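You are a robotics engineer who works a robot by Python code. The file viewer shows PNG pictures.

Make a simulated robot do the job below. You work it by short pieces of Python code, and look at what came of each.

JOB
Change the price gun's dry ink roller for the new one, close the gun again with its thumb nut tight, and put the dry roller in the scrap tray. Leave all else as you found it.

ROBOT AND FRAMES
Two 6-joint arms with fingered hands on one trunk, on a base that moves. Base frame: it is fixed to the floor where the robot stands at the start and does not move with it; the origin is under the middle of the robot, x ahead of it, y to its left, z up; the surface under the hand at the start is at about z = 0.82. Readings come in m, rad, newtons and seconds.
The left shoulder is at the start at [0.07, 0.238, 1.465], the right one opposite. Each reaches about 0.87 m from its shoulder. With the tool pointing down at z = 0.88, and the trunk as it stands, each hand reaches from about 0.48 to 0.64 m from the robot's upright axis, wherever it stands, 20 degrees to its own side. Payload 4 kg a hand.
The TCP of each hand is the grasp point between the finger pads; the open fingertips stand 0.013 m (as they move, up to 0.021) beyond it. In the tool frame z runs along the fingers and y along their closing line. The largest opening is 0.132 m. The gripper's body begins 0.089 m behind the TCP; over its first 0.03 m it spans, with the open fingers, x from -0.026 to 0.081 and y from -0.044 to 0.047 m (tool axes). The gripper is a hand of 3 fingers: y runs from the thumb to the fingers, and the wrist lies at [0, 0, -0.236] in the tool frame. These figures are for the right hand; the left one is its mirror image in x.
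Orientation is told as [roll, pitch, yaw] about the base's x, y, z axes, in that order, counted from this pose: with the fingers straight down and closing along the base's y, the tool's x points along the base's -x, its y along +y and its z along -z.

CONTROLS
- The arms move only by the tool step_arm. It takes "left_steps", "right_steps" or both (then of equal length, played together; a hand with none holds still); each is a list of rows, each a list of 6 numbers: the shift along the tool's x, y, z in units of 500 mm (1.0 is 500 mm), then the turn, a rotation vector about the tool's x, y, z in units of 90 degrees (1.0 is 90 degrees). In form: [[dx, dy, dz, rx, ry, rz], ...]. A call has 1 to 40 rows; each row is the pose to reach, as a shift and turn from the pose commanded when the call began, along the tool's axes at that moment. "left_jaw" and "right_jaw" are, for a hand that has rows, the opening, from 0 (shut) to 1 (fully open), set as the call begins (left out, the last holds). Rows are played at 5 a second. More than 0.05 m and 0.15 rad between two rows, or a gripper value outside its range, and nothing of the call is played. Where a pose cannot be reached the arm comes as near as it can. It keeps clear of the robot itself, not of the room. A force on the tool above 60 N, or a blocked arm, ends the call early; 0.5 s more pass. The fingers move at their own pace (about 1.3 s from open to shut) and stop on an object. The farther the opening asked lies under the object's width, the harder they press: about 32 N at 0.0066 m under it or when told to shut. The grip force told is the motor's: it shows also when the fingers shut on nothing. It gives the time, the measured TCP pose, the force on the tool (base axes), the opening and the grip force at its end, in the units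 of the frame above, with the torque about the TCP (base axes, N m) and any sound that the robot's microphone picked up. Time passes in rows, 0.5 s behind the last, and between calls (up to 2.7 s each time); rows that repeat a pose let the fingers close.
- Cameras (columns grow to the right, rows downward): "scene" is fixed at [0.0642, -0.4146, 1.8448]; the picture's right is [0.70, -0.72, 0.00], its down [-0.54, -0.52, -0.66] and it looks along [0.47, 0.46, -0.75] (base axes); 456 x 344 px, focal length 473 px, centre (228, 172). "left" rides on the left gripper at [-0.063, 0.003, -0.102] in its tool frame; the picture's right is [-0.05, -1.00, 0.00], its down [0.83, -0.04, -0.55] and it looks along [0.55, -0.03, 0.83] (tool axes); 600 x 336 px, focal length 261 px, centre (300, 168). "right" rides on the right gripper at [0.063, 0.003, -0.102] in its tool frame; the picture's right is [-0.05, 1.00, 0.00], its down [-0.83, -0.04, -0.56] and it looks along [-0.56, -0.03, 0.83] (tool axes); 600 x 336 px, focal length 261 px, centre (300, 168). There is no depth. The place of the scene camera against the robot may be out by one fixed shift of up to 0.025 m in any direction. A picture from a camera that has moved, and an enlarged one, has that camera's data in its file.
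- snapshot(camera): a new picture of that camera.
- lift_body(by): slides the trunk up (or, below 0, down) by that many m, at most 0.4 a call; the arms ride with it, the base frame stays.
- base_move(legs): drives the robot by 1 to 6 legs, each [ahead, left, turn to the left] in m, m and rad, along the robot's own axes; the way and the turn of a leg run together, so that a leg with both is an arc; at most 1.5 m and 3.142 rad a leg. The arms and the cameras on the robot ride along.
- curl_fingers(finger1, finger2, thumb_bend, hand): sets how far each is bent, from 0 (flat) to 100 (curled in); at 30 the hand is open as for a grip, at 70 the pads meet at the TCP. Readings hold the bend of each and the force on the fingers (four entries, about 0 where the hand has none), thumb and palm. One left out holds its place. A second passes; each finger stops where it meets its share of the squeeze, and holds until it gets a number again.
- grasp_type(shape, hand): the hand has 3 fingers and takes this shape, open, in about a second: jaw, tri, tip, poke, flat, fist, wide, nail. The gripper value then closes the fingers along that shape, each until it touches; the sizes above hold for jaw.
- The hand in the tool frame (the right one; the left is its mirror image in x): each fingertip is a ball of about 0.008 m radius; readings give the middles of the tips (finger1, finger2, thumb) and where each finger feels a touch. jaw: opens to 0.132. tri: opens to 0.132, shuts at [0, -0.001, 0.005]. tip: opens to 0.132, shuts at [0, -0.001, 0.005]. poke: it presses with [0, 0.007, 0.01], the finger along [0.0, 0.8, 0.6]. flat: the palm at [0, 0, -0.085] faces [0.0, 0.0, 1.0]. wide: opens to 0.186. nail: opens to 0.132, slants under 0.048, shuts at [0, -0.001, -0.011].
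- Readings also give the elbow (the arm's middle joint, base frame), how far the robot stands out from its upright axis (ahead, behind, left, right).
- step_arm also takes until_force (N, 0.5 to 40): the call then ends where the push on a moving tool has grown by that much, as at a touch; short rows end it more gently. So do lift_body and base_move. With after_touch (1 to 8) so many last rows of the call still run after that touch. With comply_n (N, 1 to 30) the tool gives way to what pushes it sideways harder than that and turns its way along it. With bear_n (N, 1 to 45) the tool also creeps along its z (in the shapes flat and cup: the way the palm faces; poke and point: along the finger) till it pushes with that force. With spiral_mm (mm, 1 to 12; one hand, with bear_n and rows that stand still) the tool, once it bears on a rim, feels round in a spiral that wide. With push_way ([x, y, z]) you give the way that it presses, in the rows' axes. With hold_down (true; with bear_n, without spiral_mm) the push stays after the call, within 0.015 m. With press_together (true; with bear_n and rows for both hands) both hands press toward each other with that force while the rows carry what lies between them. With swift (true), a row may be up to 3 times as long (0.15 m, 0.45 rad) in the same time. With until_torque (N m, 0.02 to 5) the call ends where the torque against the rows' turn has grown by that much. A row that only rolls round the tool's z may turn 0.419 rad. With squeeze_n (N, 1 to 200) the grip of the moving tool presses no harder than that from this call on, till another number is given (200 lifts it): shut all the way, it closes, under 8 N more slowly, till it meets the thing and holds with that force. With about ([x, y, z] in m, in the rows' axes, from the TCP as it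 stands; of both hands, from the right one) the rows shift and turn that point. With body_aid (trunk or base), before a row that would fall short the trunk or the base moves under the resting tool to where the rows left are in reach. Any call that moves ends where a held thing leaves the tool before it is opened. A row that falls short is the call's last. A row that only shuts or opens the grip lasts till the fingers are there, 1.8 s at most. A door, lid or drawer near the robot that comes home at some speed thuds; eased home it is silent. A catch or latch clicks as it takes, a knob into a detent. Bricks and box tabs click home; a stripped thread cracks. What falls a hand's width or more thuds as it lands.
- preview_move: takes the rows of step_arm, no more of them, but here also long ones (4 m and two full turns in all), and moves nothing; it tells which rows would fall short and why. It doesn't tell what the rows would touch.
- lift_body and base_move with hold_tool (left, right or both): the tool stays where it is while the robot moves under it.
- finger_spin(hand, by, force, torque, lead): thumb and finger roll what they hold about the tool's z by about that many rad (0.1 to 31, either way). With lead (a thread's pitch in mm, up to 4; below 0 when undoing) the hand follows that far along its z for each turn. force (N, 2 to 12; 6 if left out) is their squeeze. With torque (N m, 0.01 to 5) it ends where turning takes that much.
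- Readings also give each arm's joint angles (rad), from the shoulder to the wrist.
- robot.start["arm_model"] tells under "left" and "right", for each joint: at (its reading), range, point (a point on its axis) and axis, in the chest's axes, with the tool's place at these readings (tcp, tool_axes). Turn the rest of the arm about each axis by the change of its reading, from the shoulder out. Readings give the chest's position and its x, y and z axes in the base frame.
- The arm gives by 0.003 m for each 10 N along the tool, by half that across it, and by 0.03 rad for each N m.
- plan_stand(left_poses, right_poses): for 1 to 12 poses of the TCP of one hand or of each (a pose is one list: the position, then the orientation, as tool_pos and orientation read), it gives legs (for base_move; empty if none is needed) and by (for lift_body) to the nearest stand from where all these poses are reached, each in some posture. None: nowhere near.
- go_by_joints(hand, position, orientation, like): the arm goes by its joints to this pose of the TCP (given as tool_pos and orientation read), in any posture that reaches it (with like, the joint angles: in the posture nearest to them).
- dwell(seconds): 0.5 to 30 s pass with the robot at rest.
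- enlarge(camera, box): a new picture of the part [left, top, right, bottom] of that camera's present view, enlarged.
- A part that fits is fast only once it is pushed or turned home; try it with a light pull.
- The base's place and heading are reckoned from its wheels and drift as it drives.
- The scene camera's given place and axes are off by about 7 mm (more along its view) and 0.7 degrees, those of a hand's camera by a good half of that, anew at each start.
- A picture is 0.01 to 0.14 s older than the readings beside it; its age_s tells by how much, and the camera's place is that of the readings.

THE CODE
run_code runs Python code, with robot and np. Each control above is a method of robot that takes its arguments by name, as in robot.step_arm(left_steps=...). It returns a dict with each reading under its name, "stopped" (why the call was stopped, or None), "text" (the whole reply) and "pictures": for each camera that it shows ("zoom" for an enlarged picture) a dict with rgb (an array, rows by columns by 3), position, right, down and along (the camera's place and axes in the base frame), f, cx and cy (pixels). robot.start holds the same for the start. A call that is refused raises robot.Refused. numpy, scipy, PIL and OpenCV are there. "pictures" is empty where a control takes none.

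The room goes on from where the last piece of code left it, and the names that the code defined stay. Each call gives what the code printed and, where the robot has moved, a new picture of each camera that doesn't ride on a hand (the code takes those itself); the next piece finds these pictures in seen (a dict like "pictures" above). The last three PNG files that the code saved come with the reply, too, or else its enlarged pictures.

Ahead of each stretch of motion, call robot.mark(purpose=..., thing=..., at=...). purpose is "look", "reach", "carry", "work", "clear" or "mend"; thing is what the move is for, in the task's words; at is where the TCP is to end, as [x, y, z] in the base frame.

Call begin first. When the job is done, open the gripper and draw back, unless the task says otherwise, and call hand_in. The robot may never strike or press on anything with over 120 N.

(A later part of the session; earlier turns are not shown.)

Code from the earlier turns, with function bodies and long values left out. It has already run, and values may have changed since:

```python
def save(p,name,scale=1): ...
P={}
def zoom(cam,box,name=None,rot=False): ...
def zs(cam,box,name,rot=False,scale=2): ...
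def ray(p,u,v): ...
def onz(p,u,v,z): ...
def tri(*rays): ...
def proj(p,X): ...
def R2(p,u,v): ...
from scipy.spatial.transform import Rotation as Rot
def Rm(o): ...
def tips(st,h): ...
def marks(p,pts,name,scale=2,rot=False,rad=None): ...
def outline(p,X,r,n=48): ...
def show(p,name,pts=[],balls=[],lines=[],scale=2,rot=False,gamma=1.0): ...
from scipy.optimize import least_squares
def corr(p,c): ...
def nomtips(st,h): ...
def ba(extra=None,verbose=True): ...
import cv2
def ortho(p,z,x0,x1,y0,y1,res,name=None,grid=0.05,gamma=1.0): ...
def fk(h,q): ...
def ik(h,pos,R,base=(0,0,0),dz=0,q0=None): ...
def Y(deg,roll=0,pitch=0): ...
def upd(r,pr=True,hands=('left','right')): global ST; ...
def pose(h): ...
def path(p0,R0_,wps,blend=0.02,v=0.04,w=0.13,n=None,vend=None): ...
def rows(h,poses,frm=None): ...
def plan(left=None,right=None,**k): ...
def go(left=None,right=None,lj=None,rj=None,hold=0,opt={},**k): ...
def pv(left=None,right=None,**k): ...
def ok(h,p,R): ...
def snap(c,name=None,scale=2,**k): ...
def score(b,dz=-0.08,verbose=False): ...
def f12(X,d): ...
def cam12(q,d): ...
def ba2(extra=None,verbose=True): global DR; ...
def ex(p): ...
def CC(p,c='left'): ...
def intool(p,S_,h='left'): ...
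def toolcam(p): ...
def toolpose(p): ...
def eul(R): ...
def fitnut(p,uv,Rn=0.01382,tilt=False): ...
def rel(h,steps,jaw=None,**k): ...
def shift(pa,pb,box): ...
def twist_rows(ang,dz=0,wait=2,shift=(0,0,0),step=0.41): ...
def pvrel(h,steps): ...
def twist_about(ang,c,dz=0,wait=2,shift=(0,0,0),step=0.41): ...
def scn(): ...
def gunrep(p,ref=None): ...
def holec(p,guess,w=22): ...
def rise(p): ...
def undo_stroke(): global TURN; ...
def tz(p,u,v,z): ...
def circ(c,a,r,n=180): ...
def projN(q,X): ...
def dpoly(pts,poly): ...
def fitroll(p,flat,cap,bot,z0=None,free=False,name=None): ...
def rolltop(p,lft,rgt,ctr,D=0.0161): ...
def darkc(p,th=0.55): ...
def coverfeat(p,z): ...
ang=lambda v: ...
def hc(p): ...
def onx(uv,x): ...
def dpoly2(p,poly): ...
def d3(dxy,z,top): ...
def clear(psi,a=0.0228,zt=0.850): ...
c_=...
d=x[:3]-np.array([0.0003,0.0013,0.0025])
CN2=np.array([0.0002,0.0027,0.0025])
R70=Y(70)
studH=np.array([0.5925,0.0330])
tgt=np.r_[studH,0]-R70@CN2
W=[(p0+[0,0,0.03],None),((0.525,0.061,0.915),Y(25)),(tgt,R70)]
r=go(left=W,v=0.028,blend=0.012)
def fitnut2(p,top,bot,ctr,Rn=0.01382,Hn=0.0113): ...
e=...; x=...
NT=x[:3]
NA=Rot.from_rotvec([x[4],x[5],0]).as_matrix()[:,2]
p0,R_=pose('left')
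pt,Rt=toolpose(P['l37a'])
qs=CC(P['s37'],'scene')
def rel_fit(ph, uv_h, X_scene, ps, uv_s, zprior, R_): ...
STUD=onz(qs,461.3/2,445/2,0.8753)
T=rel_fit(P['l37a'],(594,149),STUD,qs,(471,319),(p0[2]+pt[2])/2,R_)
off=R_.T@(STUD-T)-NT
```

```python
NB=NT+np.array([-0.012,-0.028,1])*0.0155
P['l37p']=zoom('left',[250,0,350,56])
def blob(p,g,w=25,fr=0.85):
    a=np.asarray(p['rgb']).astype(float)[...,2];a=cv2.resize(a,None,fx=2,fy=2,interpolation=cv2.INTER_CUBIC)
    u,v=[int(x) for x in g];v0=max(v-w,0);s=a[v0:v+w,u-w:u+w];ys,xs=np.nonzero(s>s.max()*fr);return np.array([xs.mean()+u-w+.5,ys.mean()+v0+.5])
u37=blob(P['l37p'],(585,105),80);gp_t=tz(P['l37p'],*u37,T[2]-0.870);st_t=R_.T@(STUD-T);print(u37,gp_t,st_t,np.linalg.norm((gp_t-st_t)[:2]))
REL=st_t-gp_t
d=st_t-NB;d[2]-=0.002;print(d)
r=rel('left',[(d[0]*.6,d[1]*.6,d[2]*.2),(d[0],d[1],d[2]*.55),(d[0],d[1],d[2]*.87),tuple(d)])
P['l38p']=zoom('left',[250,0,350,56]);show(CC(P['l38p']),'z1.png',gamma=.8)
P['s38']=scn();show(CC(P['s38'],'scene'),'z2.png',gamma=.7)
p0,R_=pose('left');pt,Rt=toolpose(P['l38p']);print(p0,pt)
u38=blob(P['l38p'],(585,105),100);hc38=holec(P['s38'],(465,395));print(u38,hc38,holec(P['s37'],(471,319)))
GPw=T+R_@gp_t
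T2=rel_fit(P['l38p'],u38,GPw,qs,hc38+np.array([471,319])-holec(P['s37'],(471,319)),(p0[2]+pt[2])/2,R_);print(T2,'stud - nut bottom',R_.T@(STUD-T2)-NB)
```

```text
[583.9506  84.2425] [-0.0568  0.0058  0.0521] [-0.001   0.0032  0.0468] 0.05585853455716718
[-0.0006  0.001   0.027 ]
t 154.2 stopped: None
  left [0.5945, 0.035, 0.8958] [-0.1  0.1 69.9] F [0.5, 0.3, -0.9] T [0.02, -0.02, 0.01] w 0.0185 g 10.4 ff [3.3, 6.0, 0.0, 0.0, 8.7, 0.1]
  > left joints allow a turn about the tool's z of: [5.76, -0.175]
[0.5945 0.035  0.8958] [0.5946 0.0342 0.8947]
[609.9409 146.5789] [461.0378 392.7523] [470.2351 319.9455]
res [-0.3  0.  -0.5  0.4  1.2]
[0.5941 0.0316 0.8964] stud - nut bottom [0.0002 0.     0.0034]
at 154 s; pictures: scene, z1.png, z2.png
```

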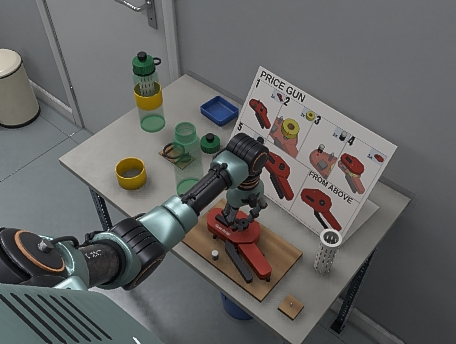

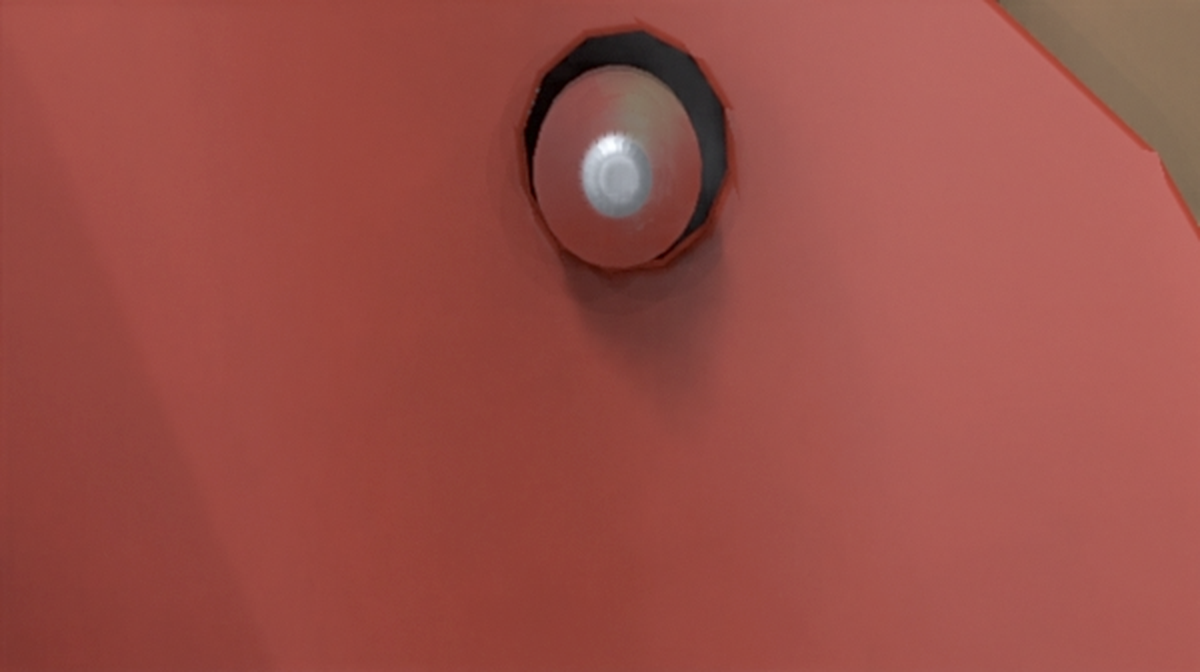

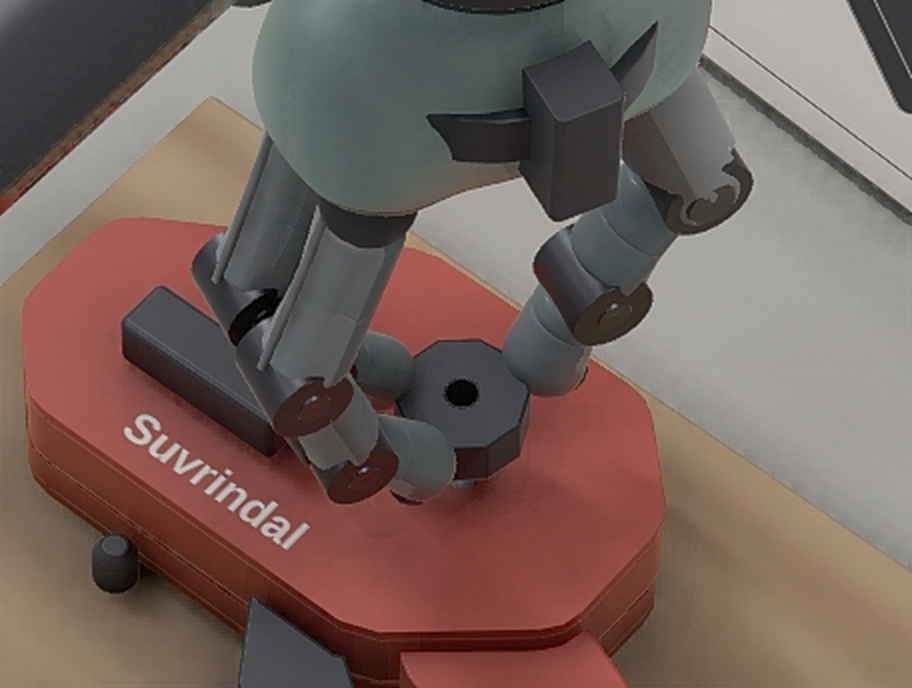

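```python
show(CC(P['l37p']),'z1.png',gamma=.8)
```

```text
at 154 s; pictures: z1.png
```

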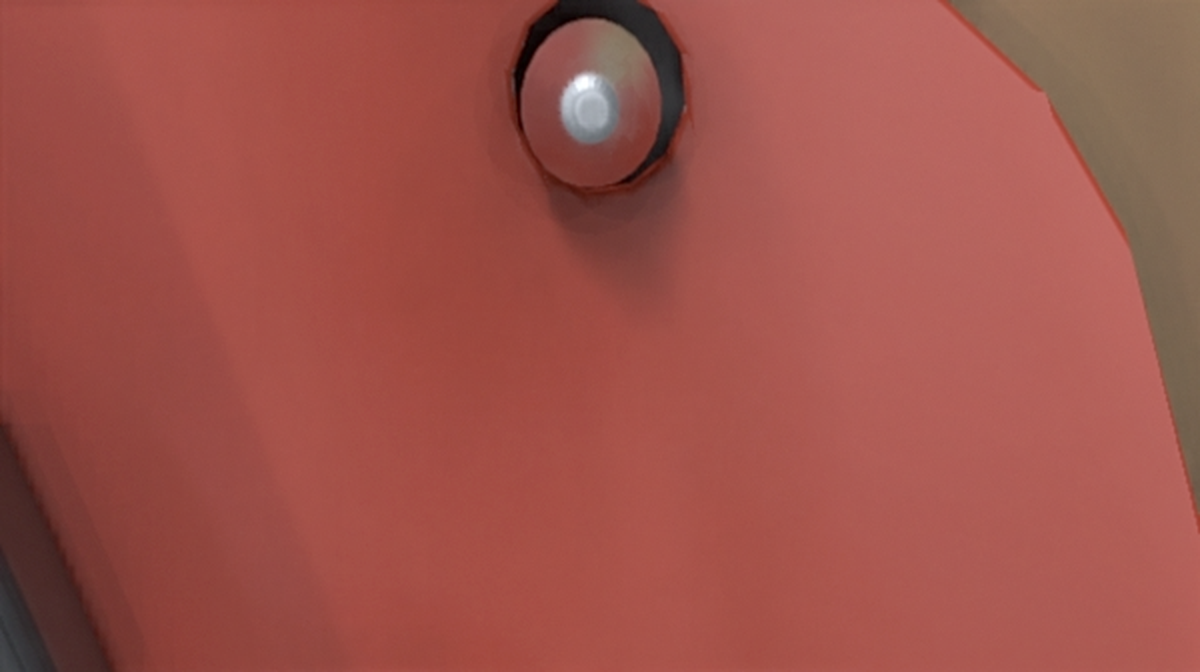

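```python
robot.mark(purpose='work',thing='thumb nut',at=[0.5945,0.034,0.881])
r=rel('left',[(0.0002,0,z) for z in np.arange(0.002,0.0141,0.002)],until_force=2.5)
P['s39']=scn();show(CC(P['s39'],'scene'),'z2.png',gamma=.7);print(rise(P['s39']))
P['l39']=zoom('left',[220,110,380,200]);show(CC(P['l39']),'z1.png',gamma=.7)
```

```text
t 156.1 stopped: stopped in row 7 (left hand): the force on the tool changed by as much as was asked; the commanded pose now lies on the row's line, as far along as the tool got
  left [0.5951, 0.0337, 0.8873] [-0.1  0.1 70.5] F [1.8, 0.1, 1.6] T [-0.02, 0.01, -0.05] w 0.0186 g 10.2 ff [3.8, 5.9, 0.0, 0.0, 8.9, 0.0]
  > left joints allow a turn about the tool's z of: [5.76, -0.175]
  > stopped in row 7 (left hand): the force on the tool changed by as much as was asked; the commanded pose now lies on the row's line, as far along as the tool got
(np.float64(3.7168680569089934), array([463.5143, 421.0928]), array([2., 1.]))
at 156 s; pictures: scene, z2.png, z1.png
```

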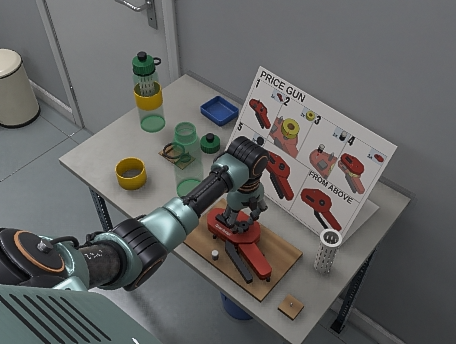

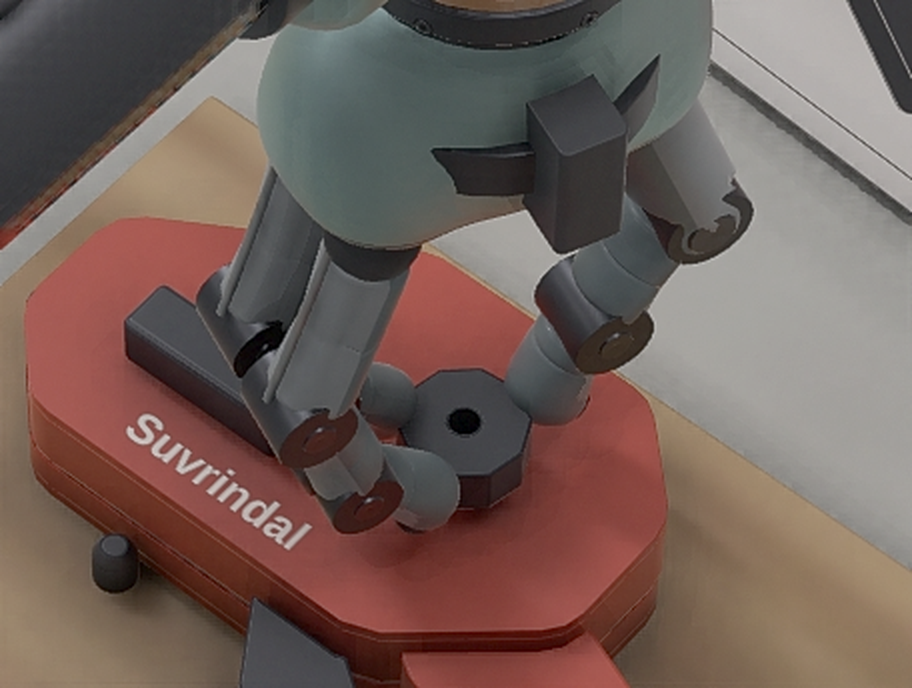

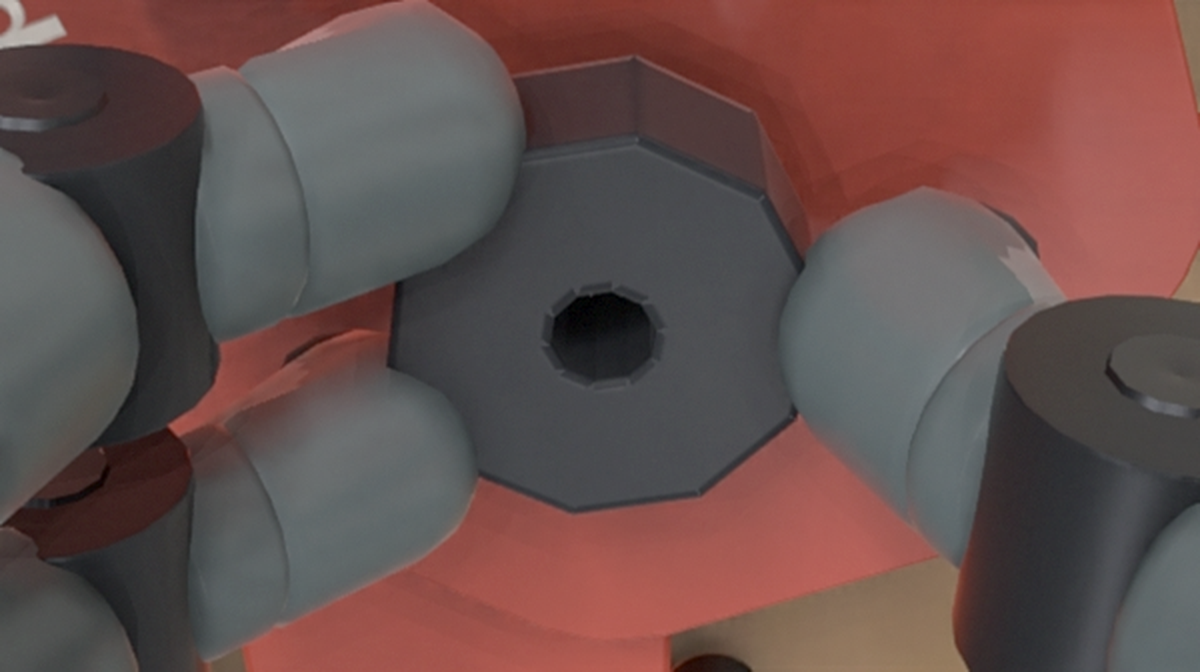

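```python
CN=(0.0000,0.0024)
r=rel('left',twist_about(5.5,CN,dz=0.0012,wait=0),until_torque=0.2);print(r['left_joint angles'])
pa=zoom('left',[220,110,380,200])
r=rel('left',twist_about(-5.5,CN,wait=1),jaw=0.027) if not r['stopped'] else r
pb=zoom('left',[220,110,380,200]);ps=scn();print(rise(ps))
show(CC(pa),'z1.png',gamma=.7);show(CC(pb),'z2.png',gamma=.7);show(CC(ps,'scene'),'z3.png',gamma=.7)
```

```text
t 159.4 stopped: None
  left [0.5944, 0.0371, 0.886] [ -0.3   0.2 115. ] F [0.6, 0.7, 1.2] T [0.0, 0.03, 0.03] w 0.0186 g 9.8 ff [3.9, 6.7, 0.0, 0.0, 8.5, 0.1]
  > left joints allow a turn about the tool's z of: [0.175, -5.76]
[0.501, 0.349, 0.0, 1.105, 0.307, -1.62, -2.737]
t 163.7 stopped: None
  left [0.5953, 0.0333, 0.8837] [-0.1  0.2 70.4] F [-0.6, -0.1, 0.3] T [0.02, 0.01, -0.01] w 0.0271 g 0.0 ff [0.1, 0.0, 0.0, 0.1, 0.1, 0.1]
  > left joints allow a turn about the tool's z of: [5.76, -0.175]
(np.float64(2.8412918565484397), array([460.9251, 418.0444]), array([ 0. , -4.5]))
at 164 s; pictures: scene, z1.png, z2.png, z3.png
```

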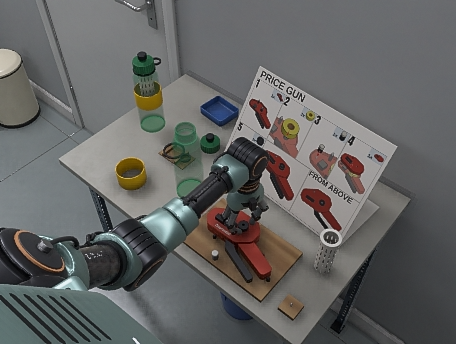

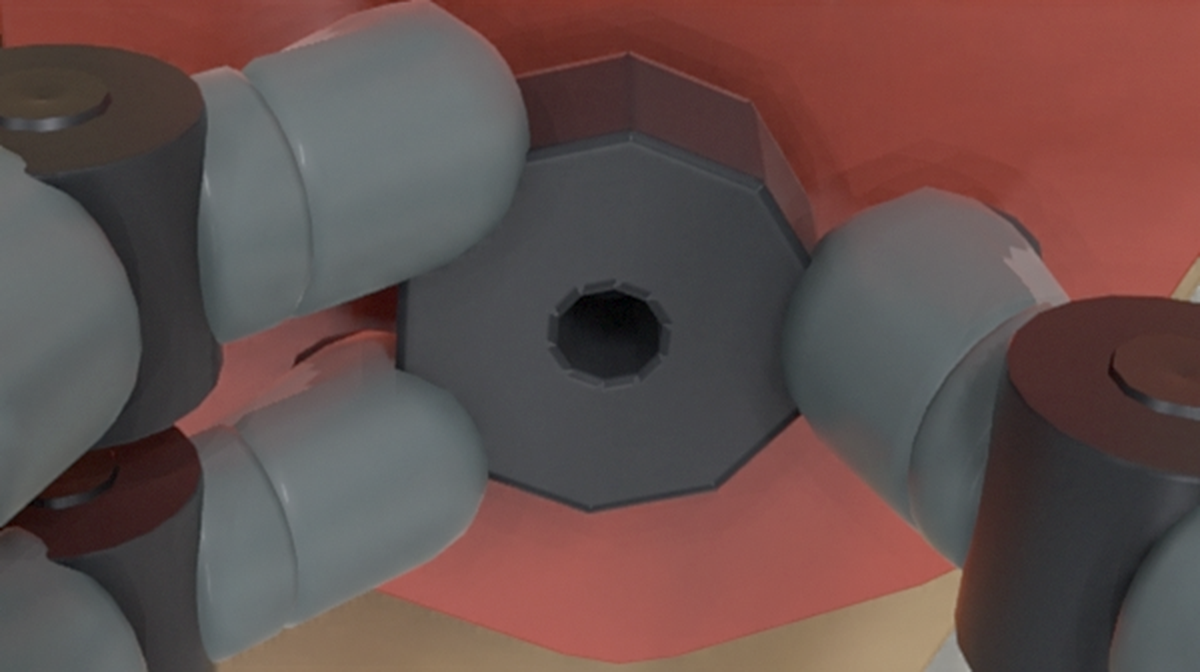

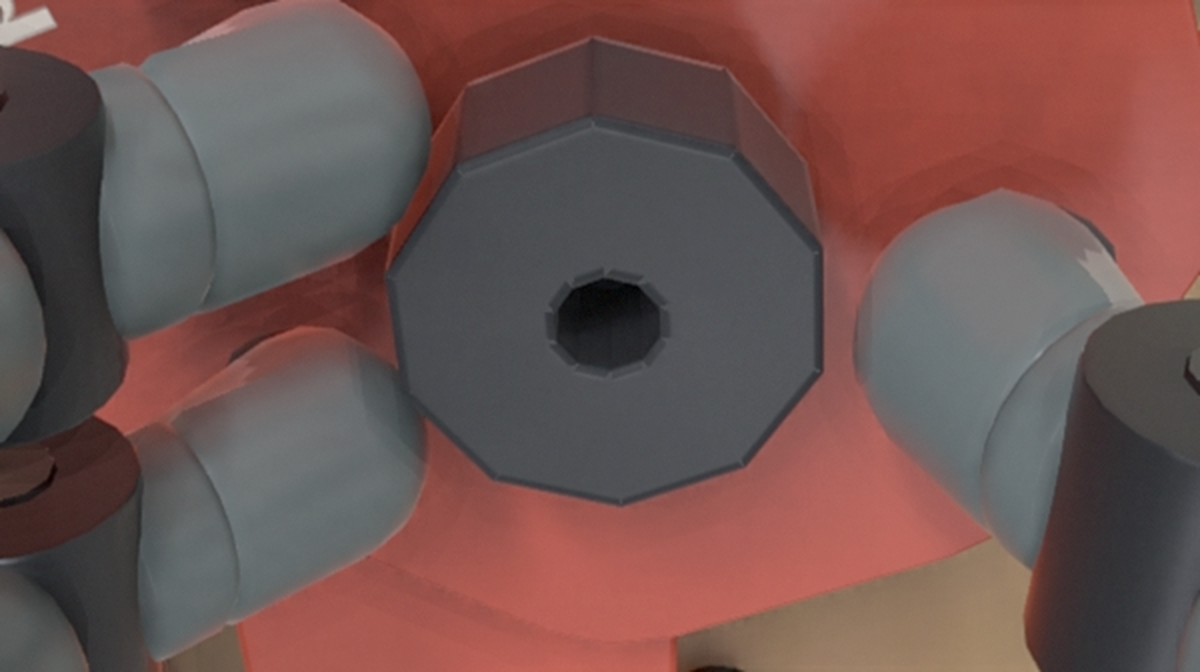

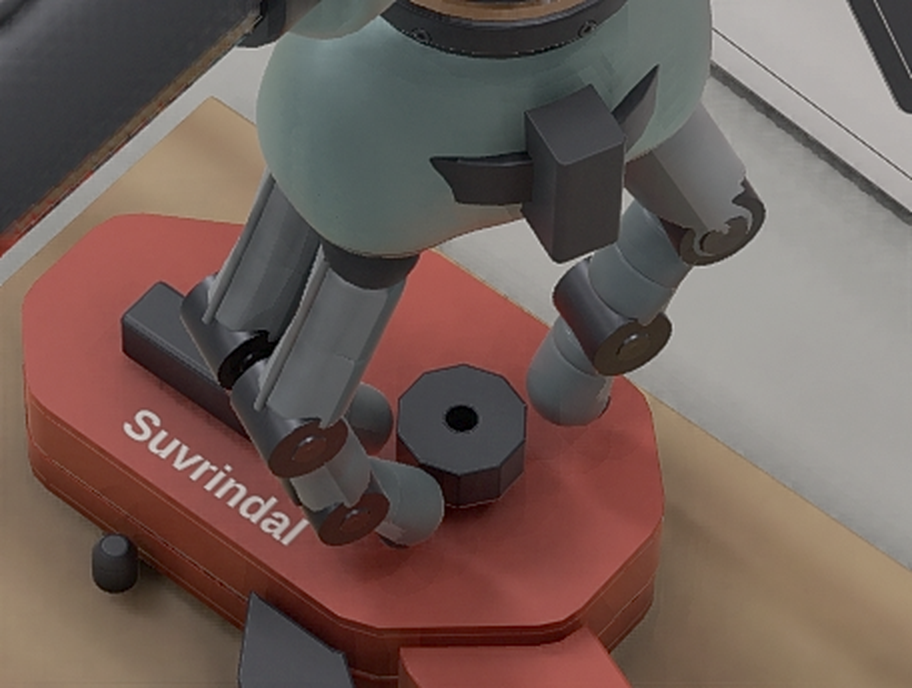

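```python
CN=(0.0003,0.0018)
for i,sh in enumerate([(-0.001,0.0003,0),(0,0,0)]):
    r=rel('left',twist_about(5.5,CN,dz=0.00088,wait=2,shift=sh),jaw=0,squeeze_n=10,until_torque=0.18)
    pa=zoom('left',[220,110,380,200])
    if r['stopped']: break
    r=rel('left',twist_about(-5.5,CN,wait=1),jaw=0.027)
    pb=zoom('left',[220,110,380,200]);ps=scn();print(rise(ps),holec(pb,(615,340),70))
show(CC(pa),'z1.png',gamma=.7);show(CC(pb),'z2.png',gamma=.7);show(CC(ps,'scene'),'z3.png',gamma=.7)
```

```text
t 167.4 stopped: None
  left [0.5946, 0.0364, 0.8837] [  0.1   0.3 115. ] F [-0.6, -0.5, -0.5] T [-0.03, 0.01, 0.03] w 0.0203 g 7.2 ff [3.3, 4.3, 0.0, 0.0, 4.8, 0.0]
  > left joints allow a turn about the tool's z of: [0.175, -5.76]
t 171.6 stopped: None
  left [0.5957, 0.0348, 0.8849] [-0.2  0.  70.5] F [-0.4, 0.2, 0.3] T [-0.02, 0.04, -0.01] w 0.0284 g 0.0 ff [0.0, 0.1, 0.1, 0.0, 0.0, 0.0]
  > left joints allow a turn about the tool's z of: [5.76, -0.175]
(np.float64(1.8025559738458494), array([458.6741, 423.9528]), array([-5.5, -1.5])) [600.1756 348.6537]
t 176.1 stopped: None
  left [0.593, 0.0363, 0.8836] [  0.    0.3 115.3] F [0.7, -1.0, -0.4] T [-0.03, 0.01, 0.04] w 0.0191 g 7.1 ff [3.4, 4.6, 0.0, 0.0, 6.3, 0.0]
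  > left joints allow a turn about the tool's z of: [0.175, -5.76]
t 180.5 stopped: None
  left [0.596, 0.0351, 0.8838] [ 0.   0.  70.2] F [-0.2, -0.8, 0.3] T [-0.01, 0.01, 0.0] w 0.026 g 0.0 ff [0.0, 0.1, 0.1, 0.0, 0.1, 0.0]
  > left joints allow a turn about the tool's z of: [5.76, -0.175]
(np.float64(1.38621627274629), array([461.123 , 423.1186]), array([ 0. , -3.5])) [603.7972 348.1817]
at 181 s; pictures: scene, z1.png, z2.png, z3.png
```

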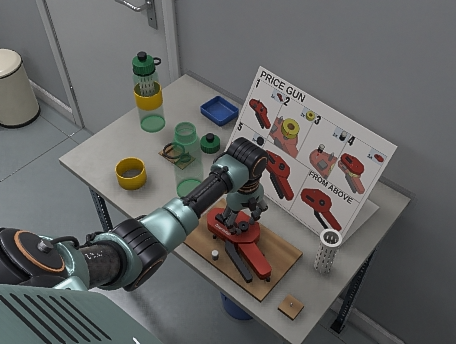

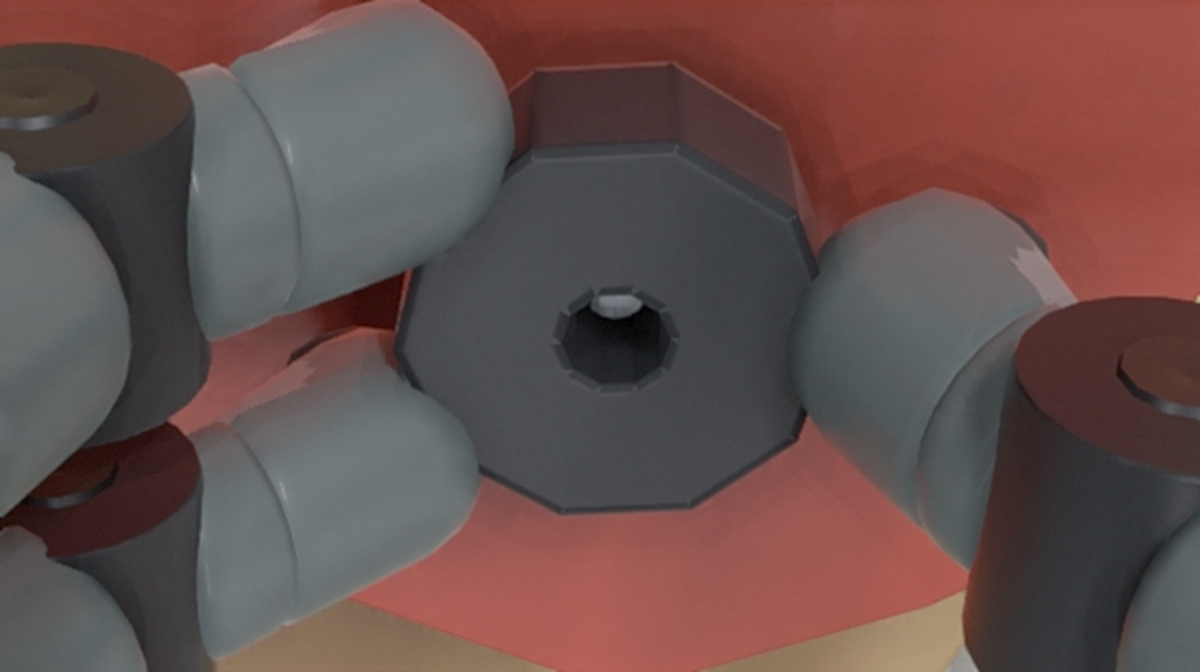

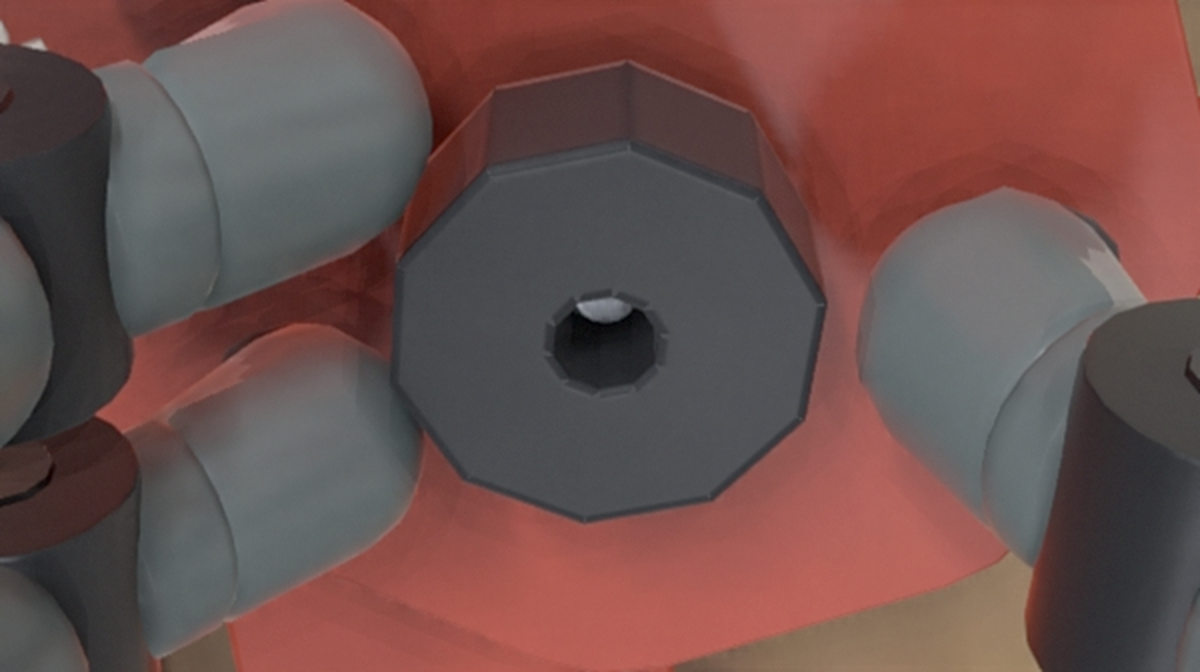

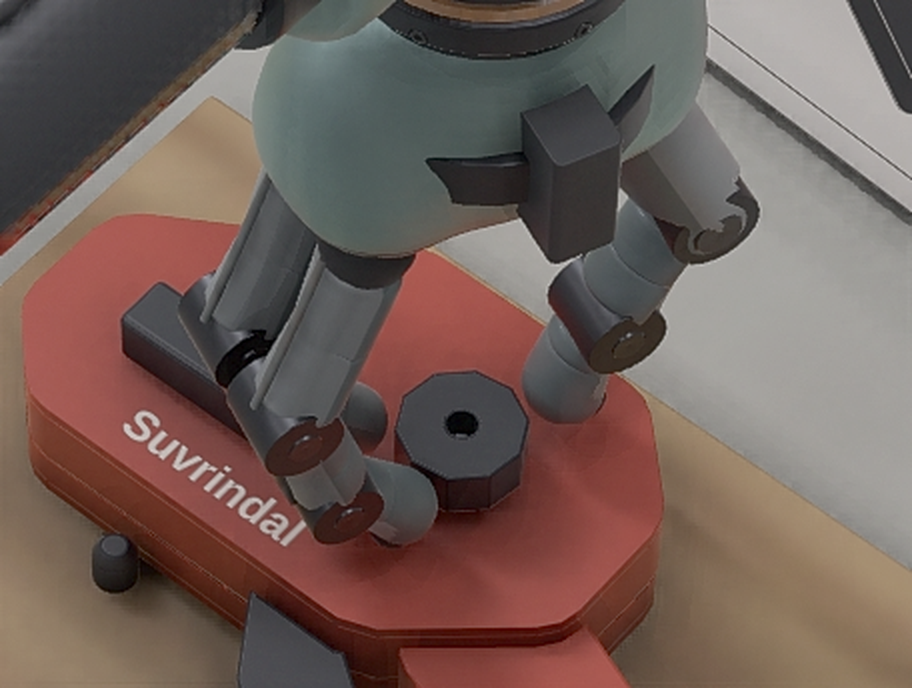

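```python
r=rel('left',twist_about(5.5,CN,dz=0.00088,wait=3,shift=(0,0.0003,0.0008)),jaw=0,squeeze_n=10,until_torque=0.18)
pa=zoom('left',[220,110,380,200]);show(CC(pa),'z1.png',gamma=.7)
if not r['stopped']:
    r=rel('left',twist_about(-3.4,CN,wait=1),jaw=0.026)
pb=zoom('left',[220,110,380,200]);ps=scn();print(rise(ps),holec(pb,(615,340),70))
show(CC(pb),'z2.png',gamma=.7);show(CC(ps,'scene'),'z3.png',gamma=.7)
```

```text
t 185.4 stopped: None
  left [0.5946, 0.0354, 0.8824] [ -0.2   0.3 115. ] F [-0.2, 0.4, -0.4] T [-0.02, 0.01, 0.01] w 0.0186 g 9.9 ff [4.9, 4.9, 0.1, 0.0, 8.9, 0.0]
  > left joints allow a turn about the tool's z of: [0.175, -5.76]
t 188.6 stopped: None
  left [0.5915, 0.0341, 0.8832] [  0.2  -0.1 -50.1] F [0.0, -1.1, -0.9] T [-0.02, 0.02, 0.01] w 0.0241 g 0.2 ff [0.0, 0.1, 0.0, 0.1, 0.1, 0.1]
  > left joints allow a turn about the tool's z of: [3.665, -2.269]
code31:6: RuntimeWarning: Mean of empty slice.
  return np.array([xs.mean()+u-w,ys.mean()+v-w])
numpy/_core/_methods.py:144: RuntimeWarning: invalid value encountered in scalar divide
  ret = ret.dtype.type(ret / rcount)
(np.float64(nan), array([nan, nan]), array([ 2.5, -2. ])) [606.0434 339.3994]
at 189 s; pictures: scene, z1.png, z2.png, z3.png
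```

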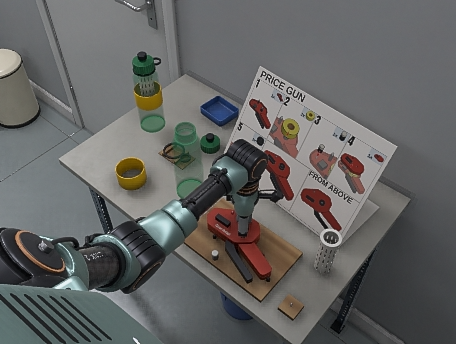

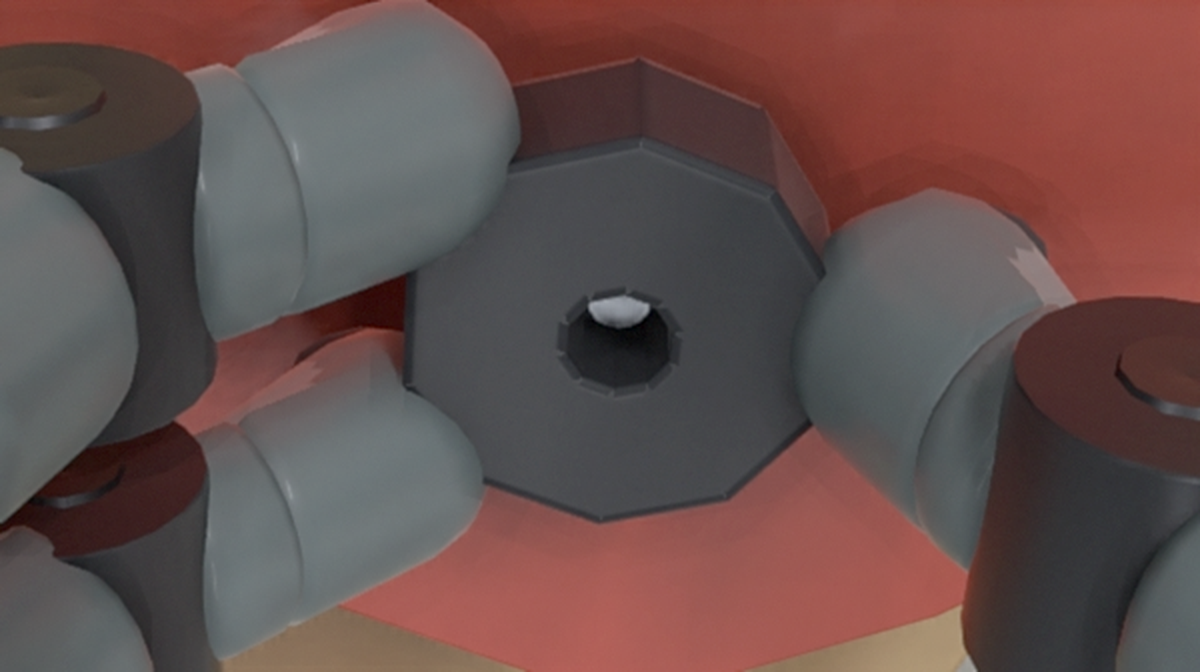

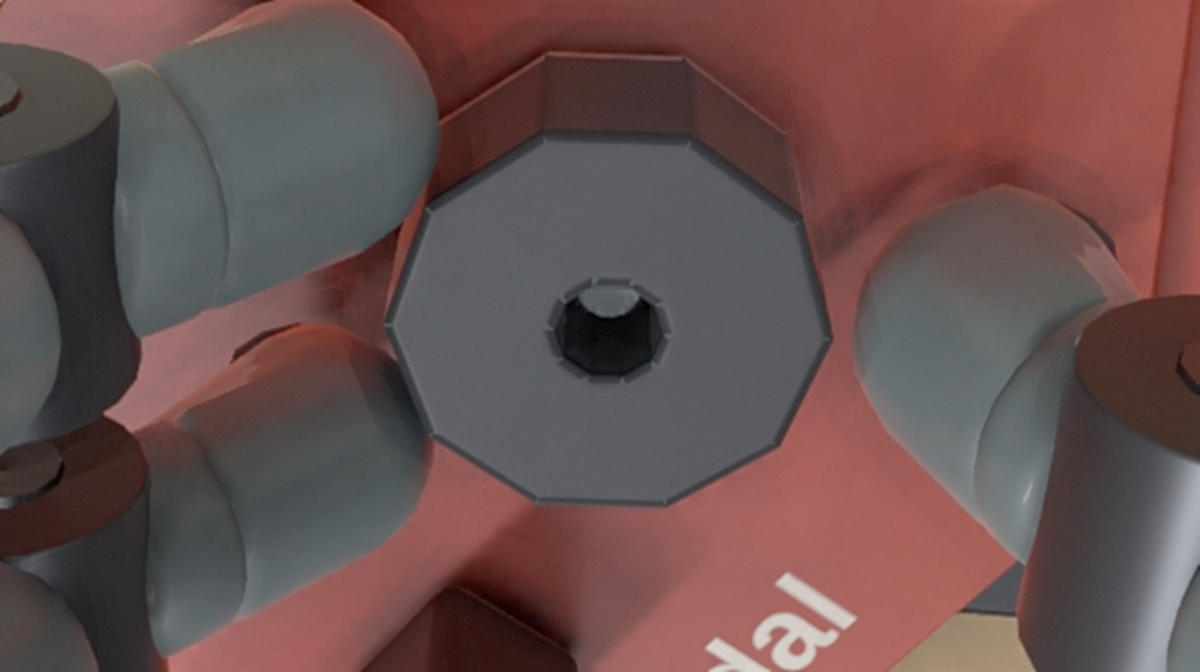

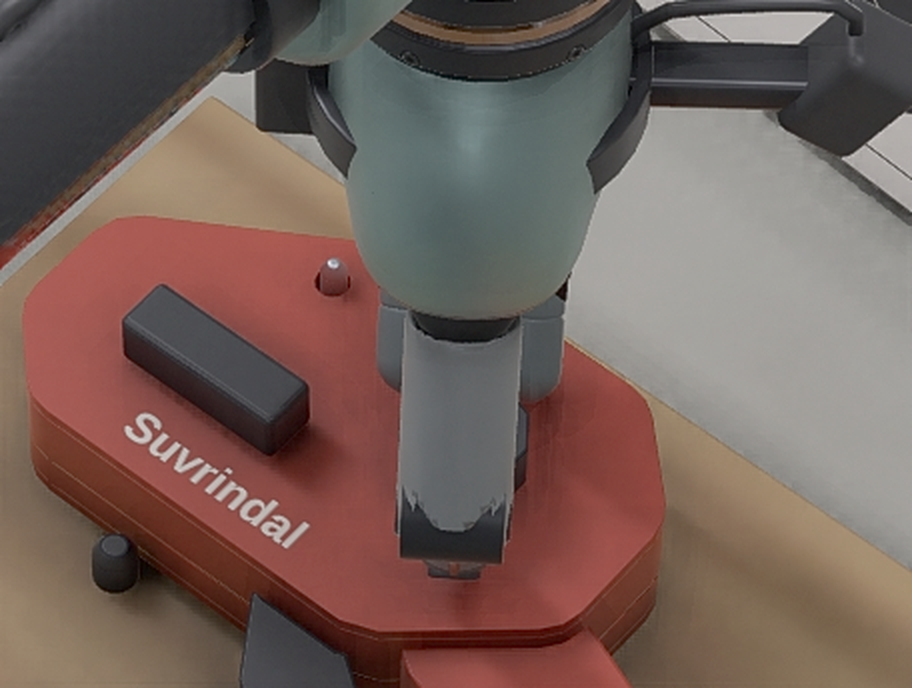

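```python
r=rel('left',[(-0.0009,0.0003,0.002)],jaw=0.024)
r=rel('left',[(0,0,0)]*3,jaw=0,squeeze_n=20)
pa=zoom('left',[220,110,380,200]);show(CC(pa),'z1.png',gamma=.7);P['l41']=pa
r=rel('left',twist_about(2.4,CN,dz=0.0003,wait=0,step=0.09),until_torque=0.18)
pb=zoom('left',[220,110,380,200]);show(CC(pb),'z2.png',gamma=.7);P['l42']=pb
ps=scn();show(CC(ps,'scene'),'z3.png',gamma=.7);P['s42']=ps
```

```text
t 189.3 stopped: None
  left [0.5915, 0.0328, 0.8811] [  0.1  -0.1 -50.2] F [0.0, -0.4, -0.2] T [0.02, 0.03, 0.01] w 0.0227 g 0.1 ff [0.0, 0.0, 0.1, 0.1, 0.0, 0.0]
  > left joints allow a turn about the tool's z of: [3.665, -2.269]
t 190.4 stopped: None
  left [0.5922, 0.0333, 0.88] [  0.1  -0.2 -50.3] F [-0.3, -0.4, 0.0] T [0.02, -0.02, -0.01] w 0.0182 g 19.6 ff [8.6, 10.2, 0.0, 0.0, 18.0, 0.0]
  > left joints allow a turn about the tool's z of: [3.665, -2.269]
t 196.5 stopped: None
  left [0.593, 0.0363, 0.8785] [  0.2   0.2 172.7] F [-2.6, -0.3, -0.2] T [-0.01, 0.02, -0.01] w 0.0176 g 20.2 ff [9.8, 10.8, 0.0, 0.1, 17.7, 0.0]
  > left joints allow a turn about the tool's z of: [1.222, -4.712]
at 196 s; pictures: scene, z1.png, z2.png, z3.png
```

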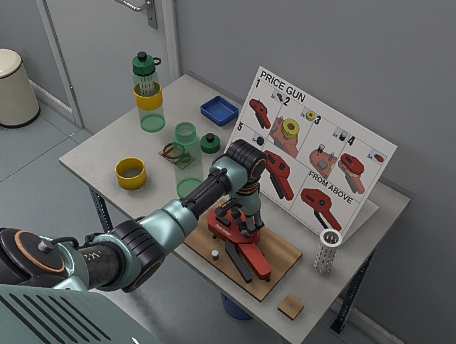

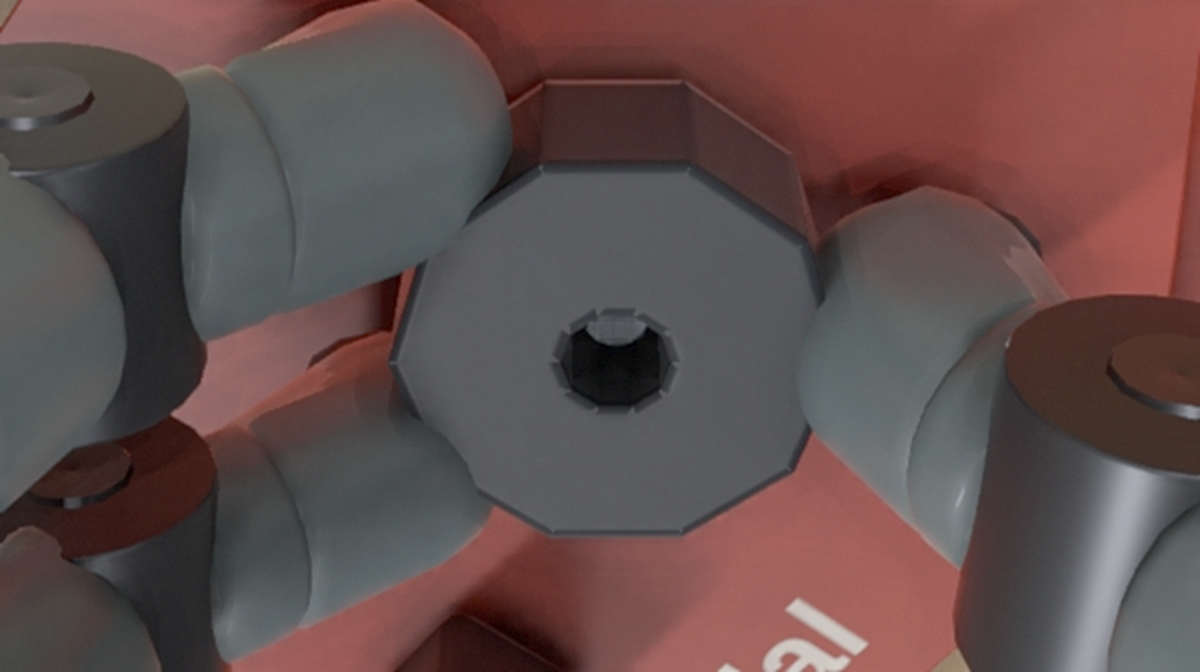

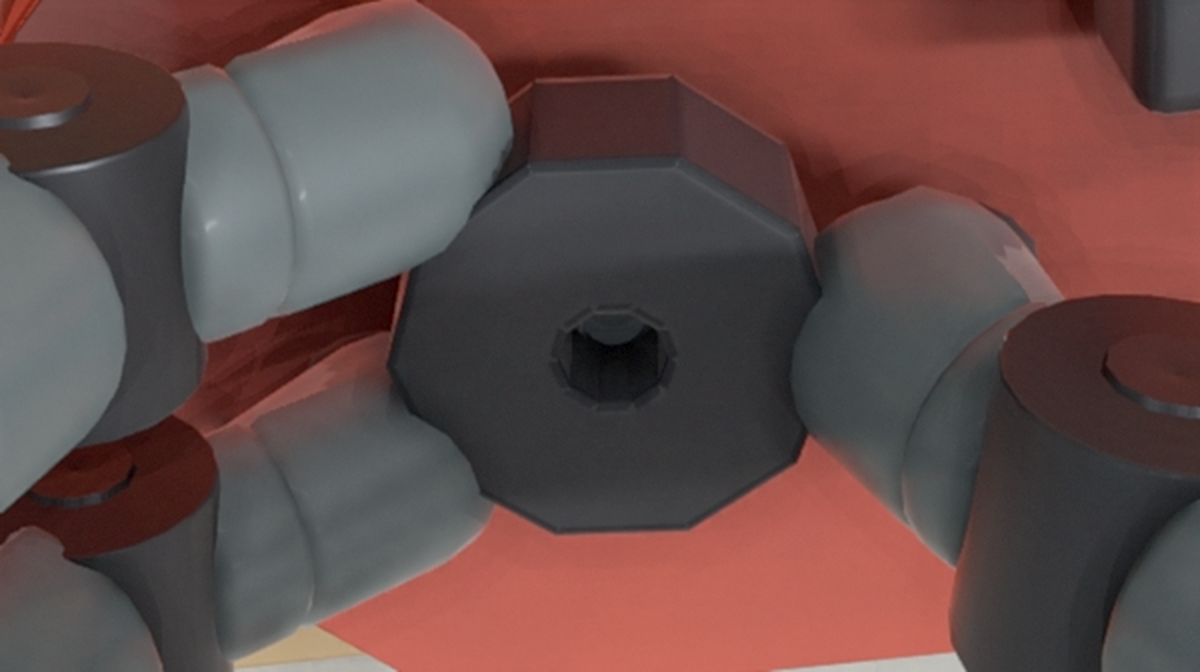

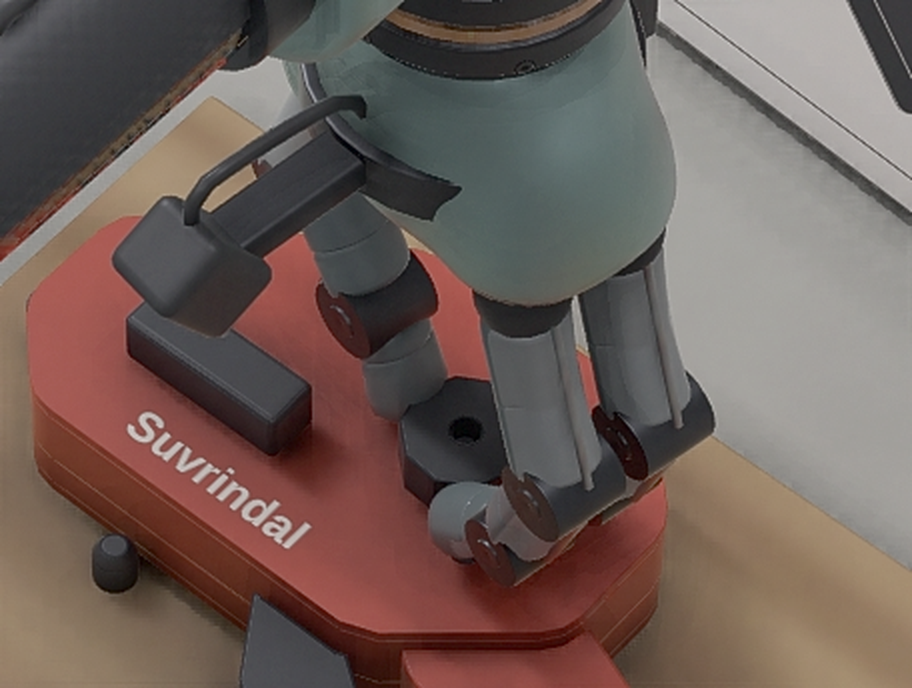

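```python
r=rel('left',twist_about(1.1,CN,dz=0.00015,wait=0,step=0.09),until_torque=0.18)
pb=zoom('left',[220,110,380,200]);show(CC(pb),'z1.png',gamma=.7);P['l43']=pb;print(r['left_joint angles'])
```

```text
t 199.5 stopped: None
  left [0.5947, 0.0357, 0.8793] [  0.1  -0.2 109.5] F [-2.0, -0.8, 0.2] T [-0.02, 0.05, 0.02] w 0.0177 g 19.7 ff [10.3, 12.6, 0.0, 0.1, 16.7, 0.1]
  > left joints allow a turn about the tool's z of: [0.175, -5.76]
[0.511, 0.34, 0.0, 1.072, 0.293, -1.604, -2.838]
at 199 s; pictures: scene, z1.png
```

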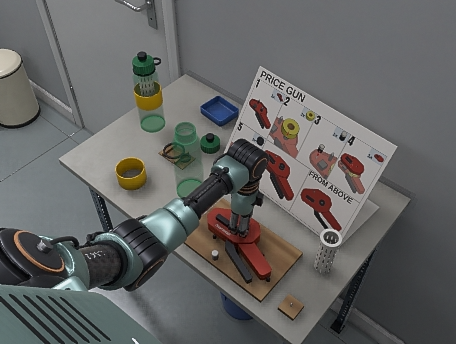

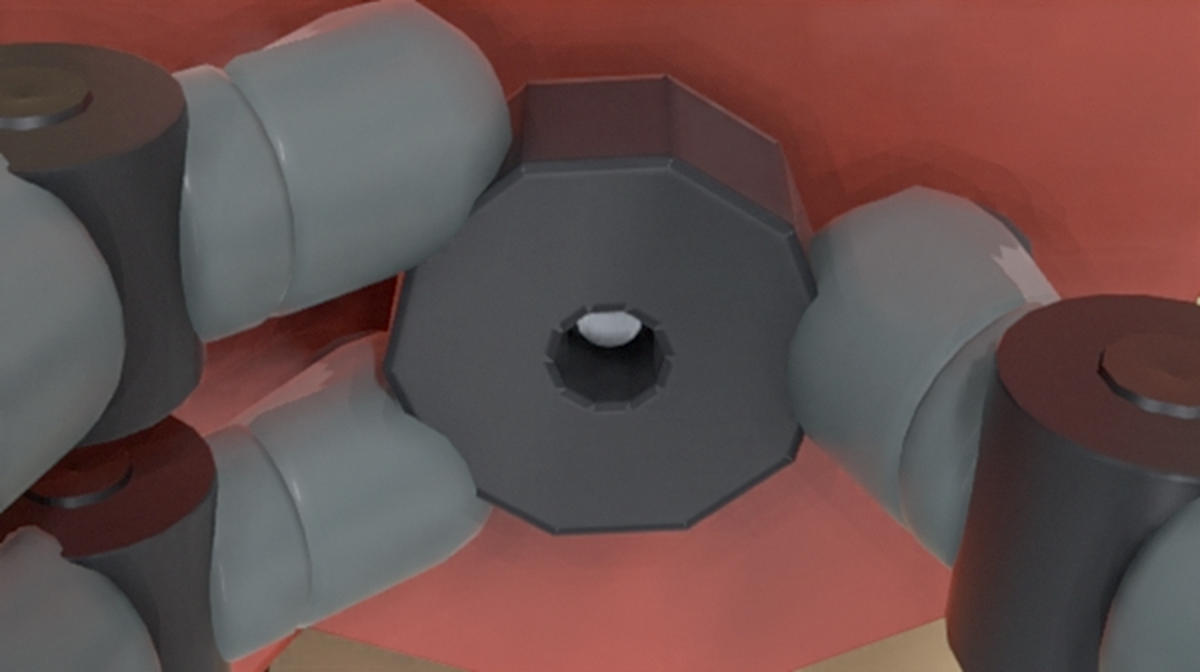

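```python
rws=twist_about(-3.4,CN,wait=1);n=len(rws)
rws=[(s[0],s[1],-0.0025*np.sin(np.pi*min(1,(i+1)/n))**0.5 if i<n-1 else -0.0003)+tuple(s[3:]) for i,s in enumerate(rws)]
r=rel('left',rws,jaw=0.025)
pa=zoom('left',[220,110,380,200]);show(CC(pa),'z1.png',gamma=.7)
r=rel('left',[(0,0,0)]*3,jaw=0,squeeze_n=20)
r=rel('left',twist_about(3.3,CN,dz=0.0004,wait=0,step=0.1),until_torque=0.15)
pb=zoom('left',[220,110,380,200]);show(CC(pb),'z2.png',gamma=.7);P['l44']=pb
ps=scn();show(CC(ps,'scene'),'z3.png',gamma=.7);P['s44']=ps
```

```text
t 202.5 stopped: None
  left [0.5927, 0.0337, 0.8805] [  0.1  -0.3 -55.7] F [-0.7, -0.5, 0.9] T [-0.01, 0.01, -0.01] w 0.0241 g 0.0 ff [0.0, 0.1, 0.0, 0.0, 0.2, 0.0]
  > left joints allow a turn about the tool's z of: [3.491, -2.443]
t 203.6 stopped: None
  left [0.5922, 0.0333, 0.88] [  0.   -0.2 -55.8] F [-1.9, -0.2, -0.6] T [-0.03, -0.02, -0.03] w 0.0202 g 15.3 ff [9.1, 7.5, 0.0, 0.1, 18.3, 0.0]
  > left joints allow a turn about the tool's z of: [3.491, -2.443]
t 209.0 stopped: stopped in row 14 (left hand): the torque grew by the amount asked; the commanded pose is now the measured one
  left [0.5917, 0.0349, 0.8794] [   0.1    0.1 -127.4] F [-2.1, 0.1, -0.2] T [0.02, -0.02, 0.11] w 0.0191 g 19.9 ff [9.7, 9.1, 0.1, 0.0, 17.3, 0.0]
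  > left joints allow a turn about the tool's z of: [2.269, -3.665]
  > stopped in row 14 (left hand): the torque grew by the amount asked; the commanded pose is now the measured one
at 209 s; pictures: scene, z1.png, z2.png, z3.png
```

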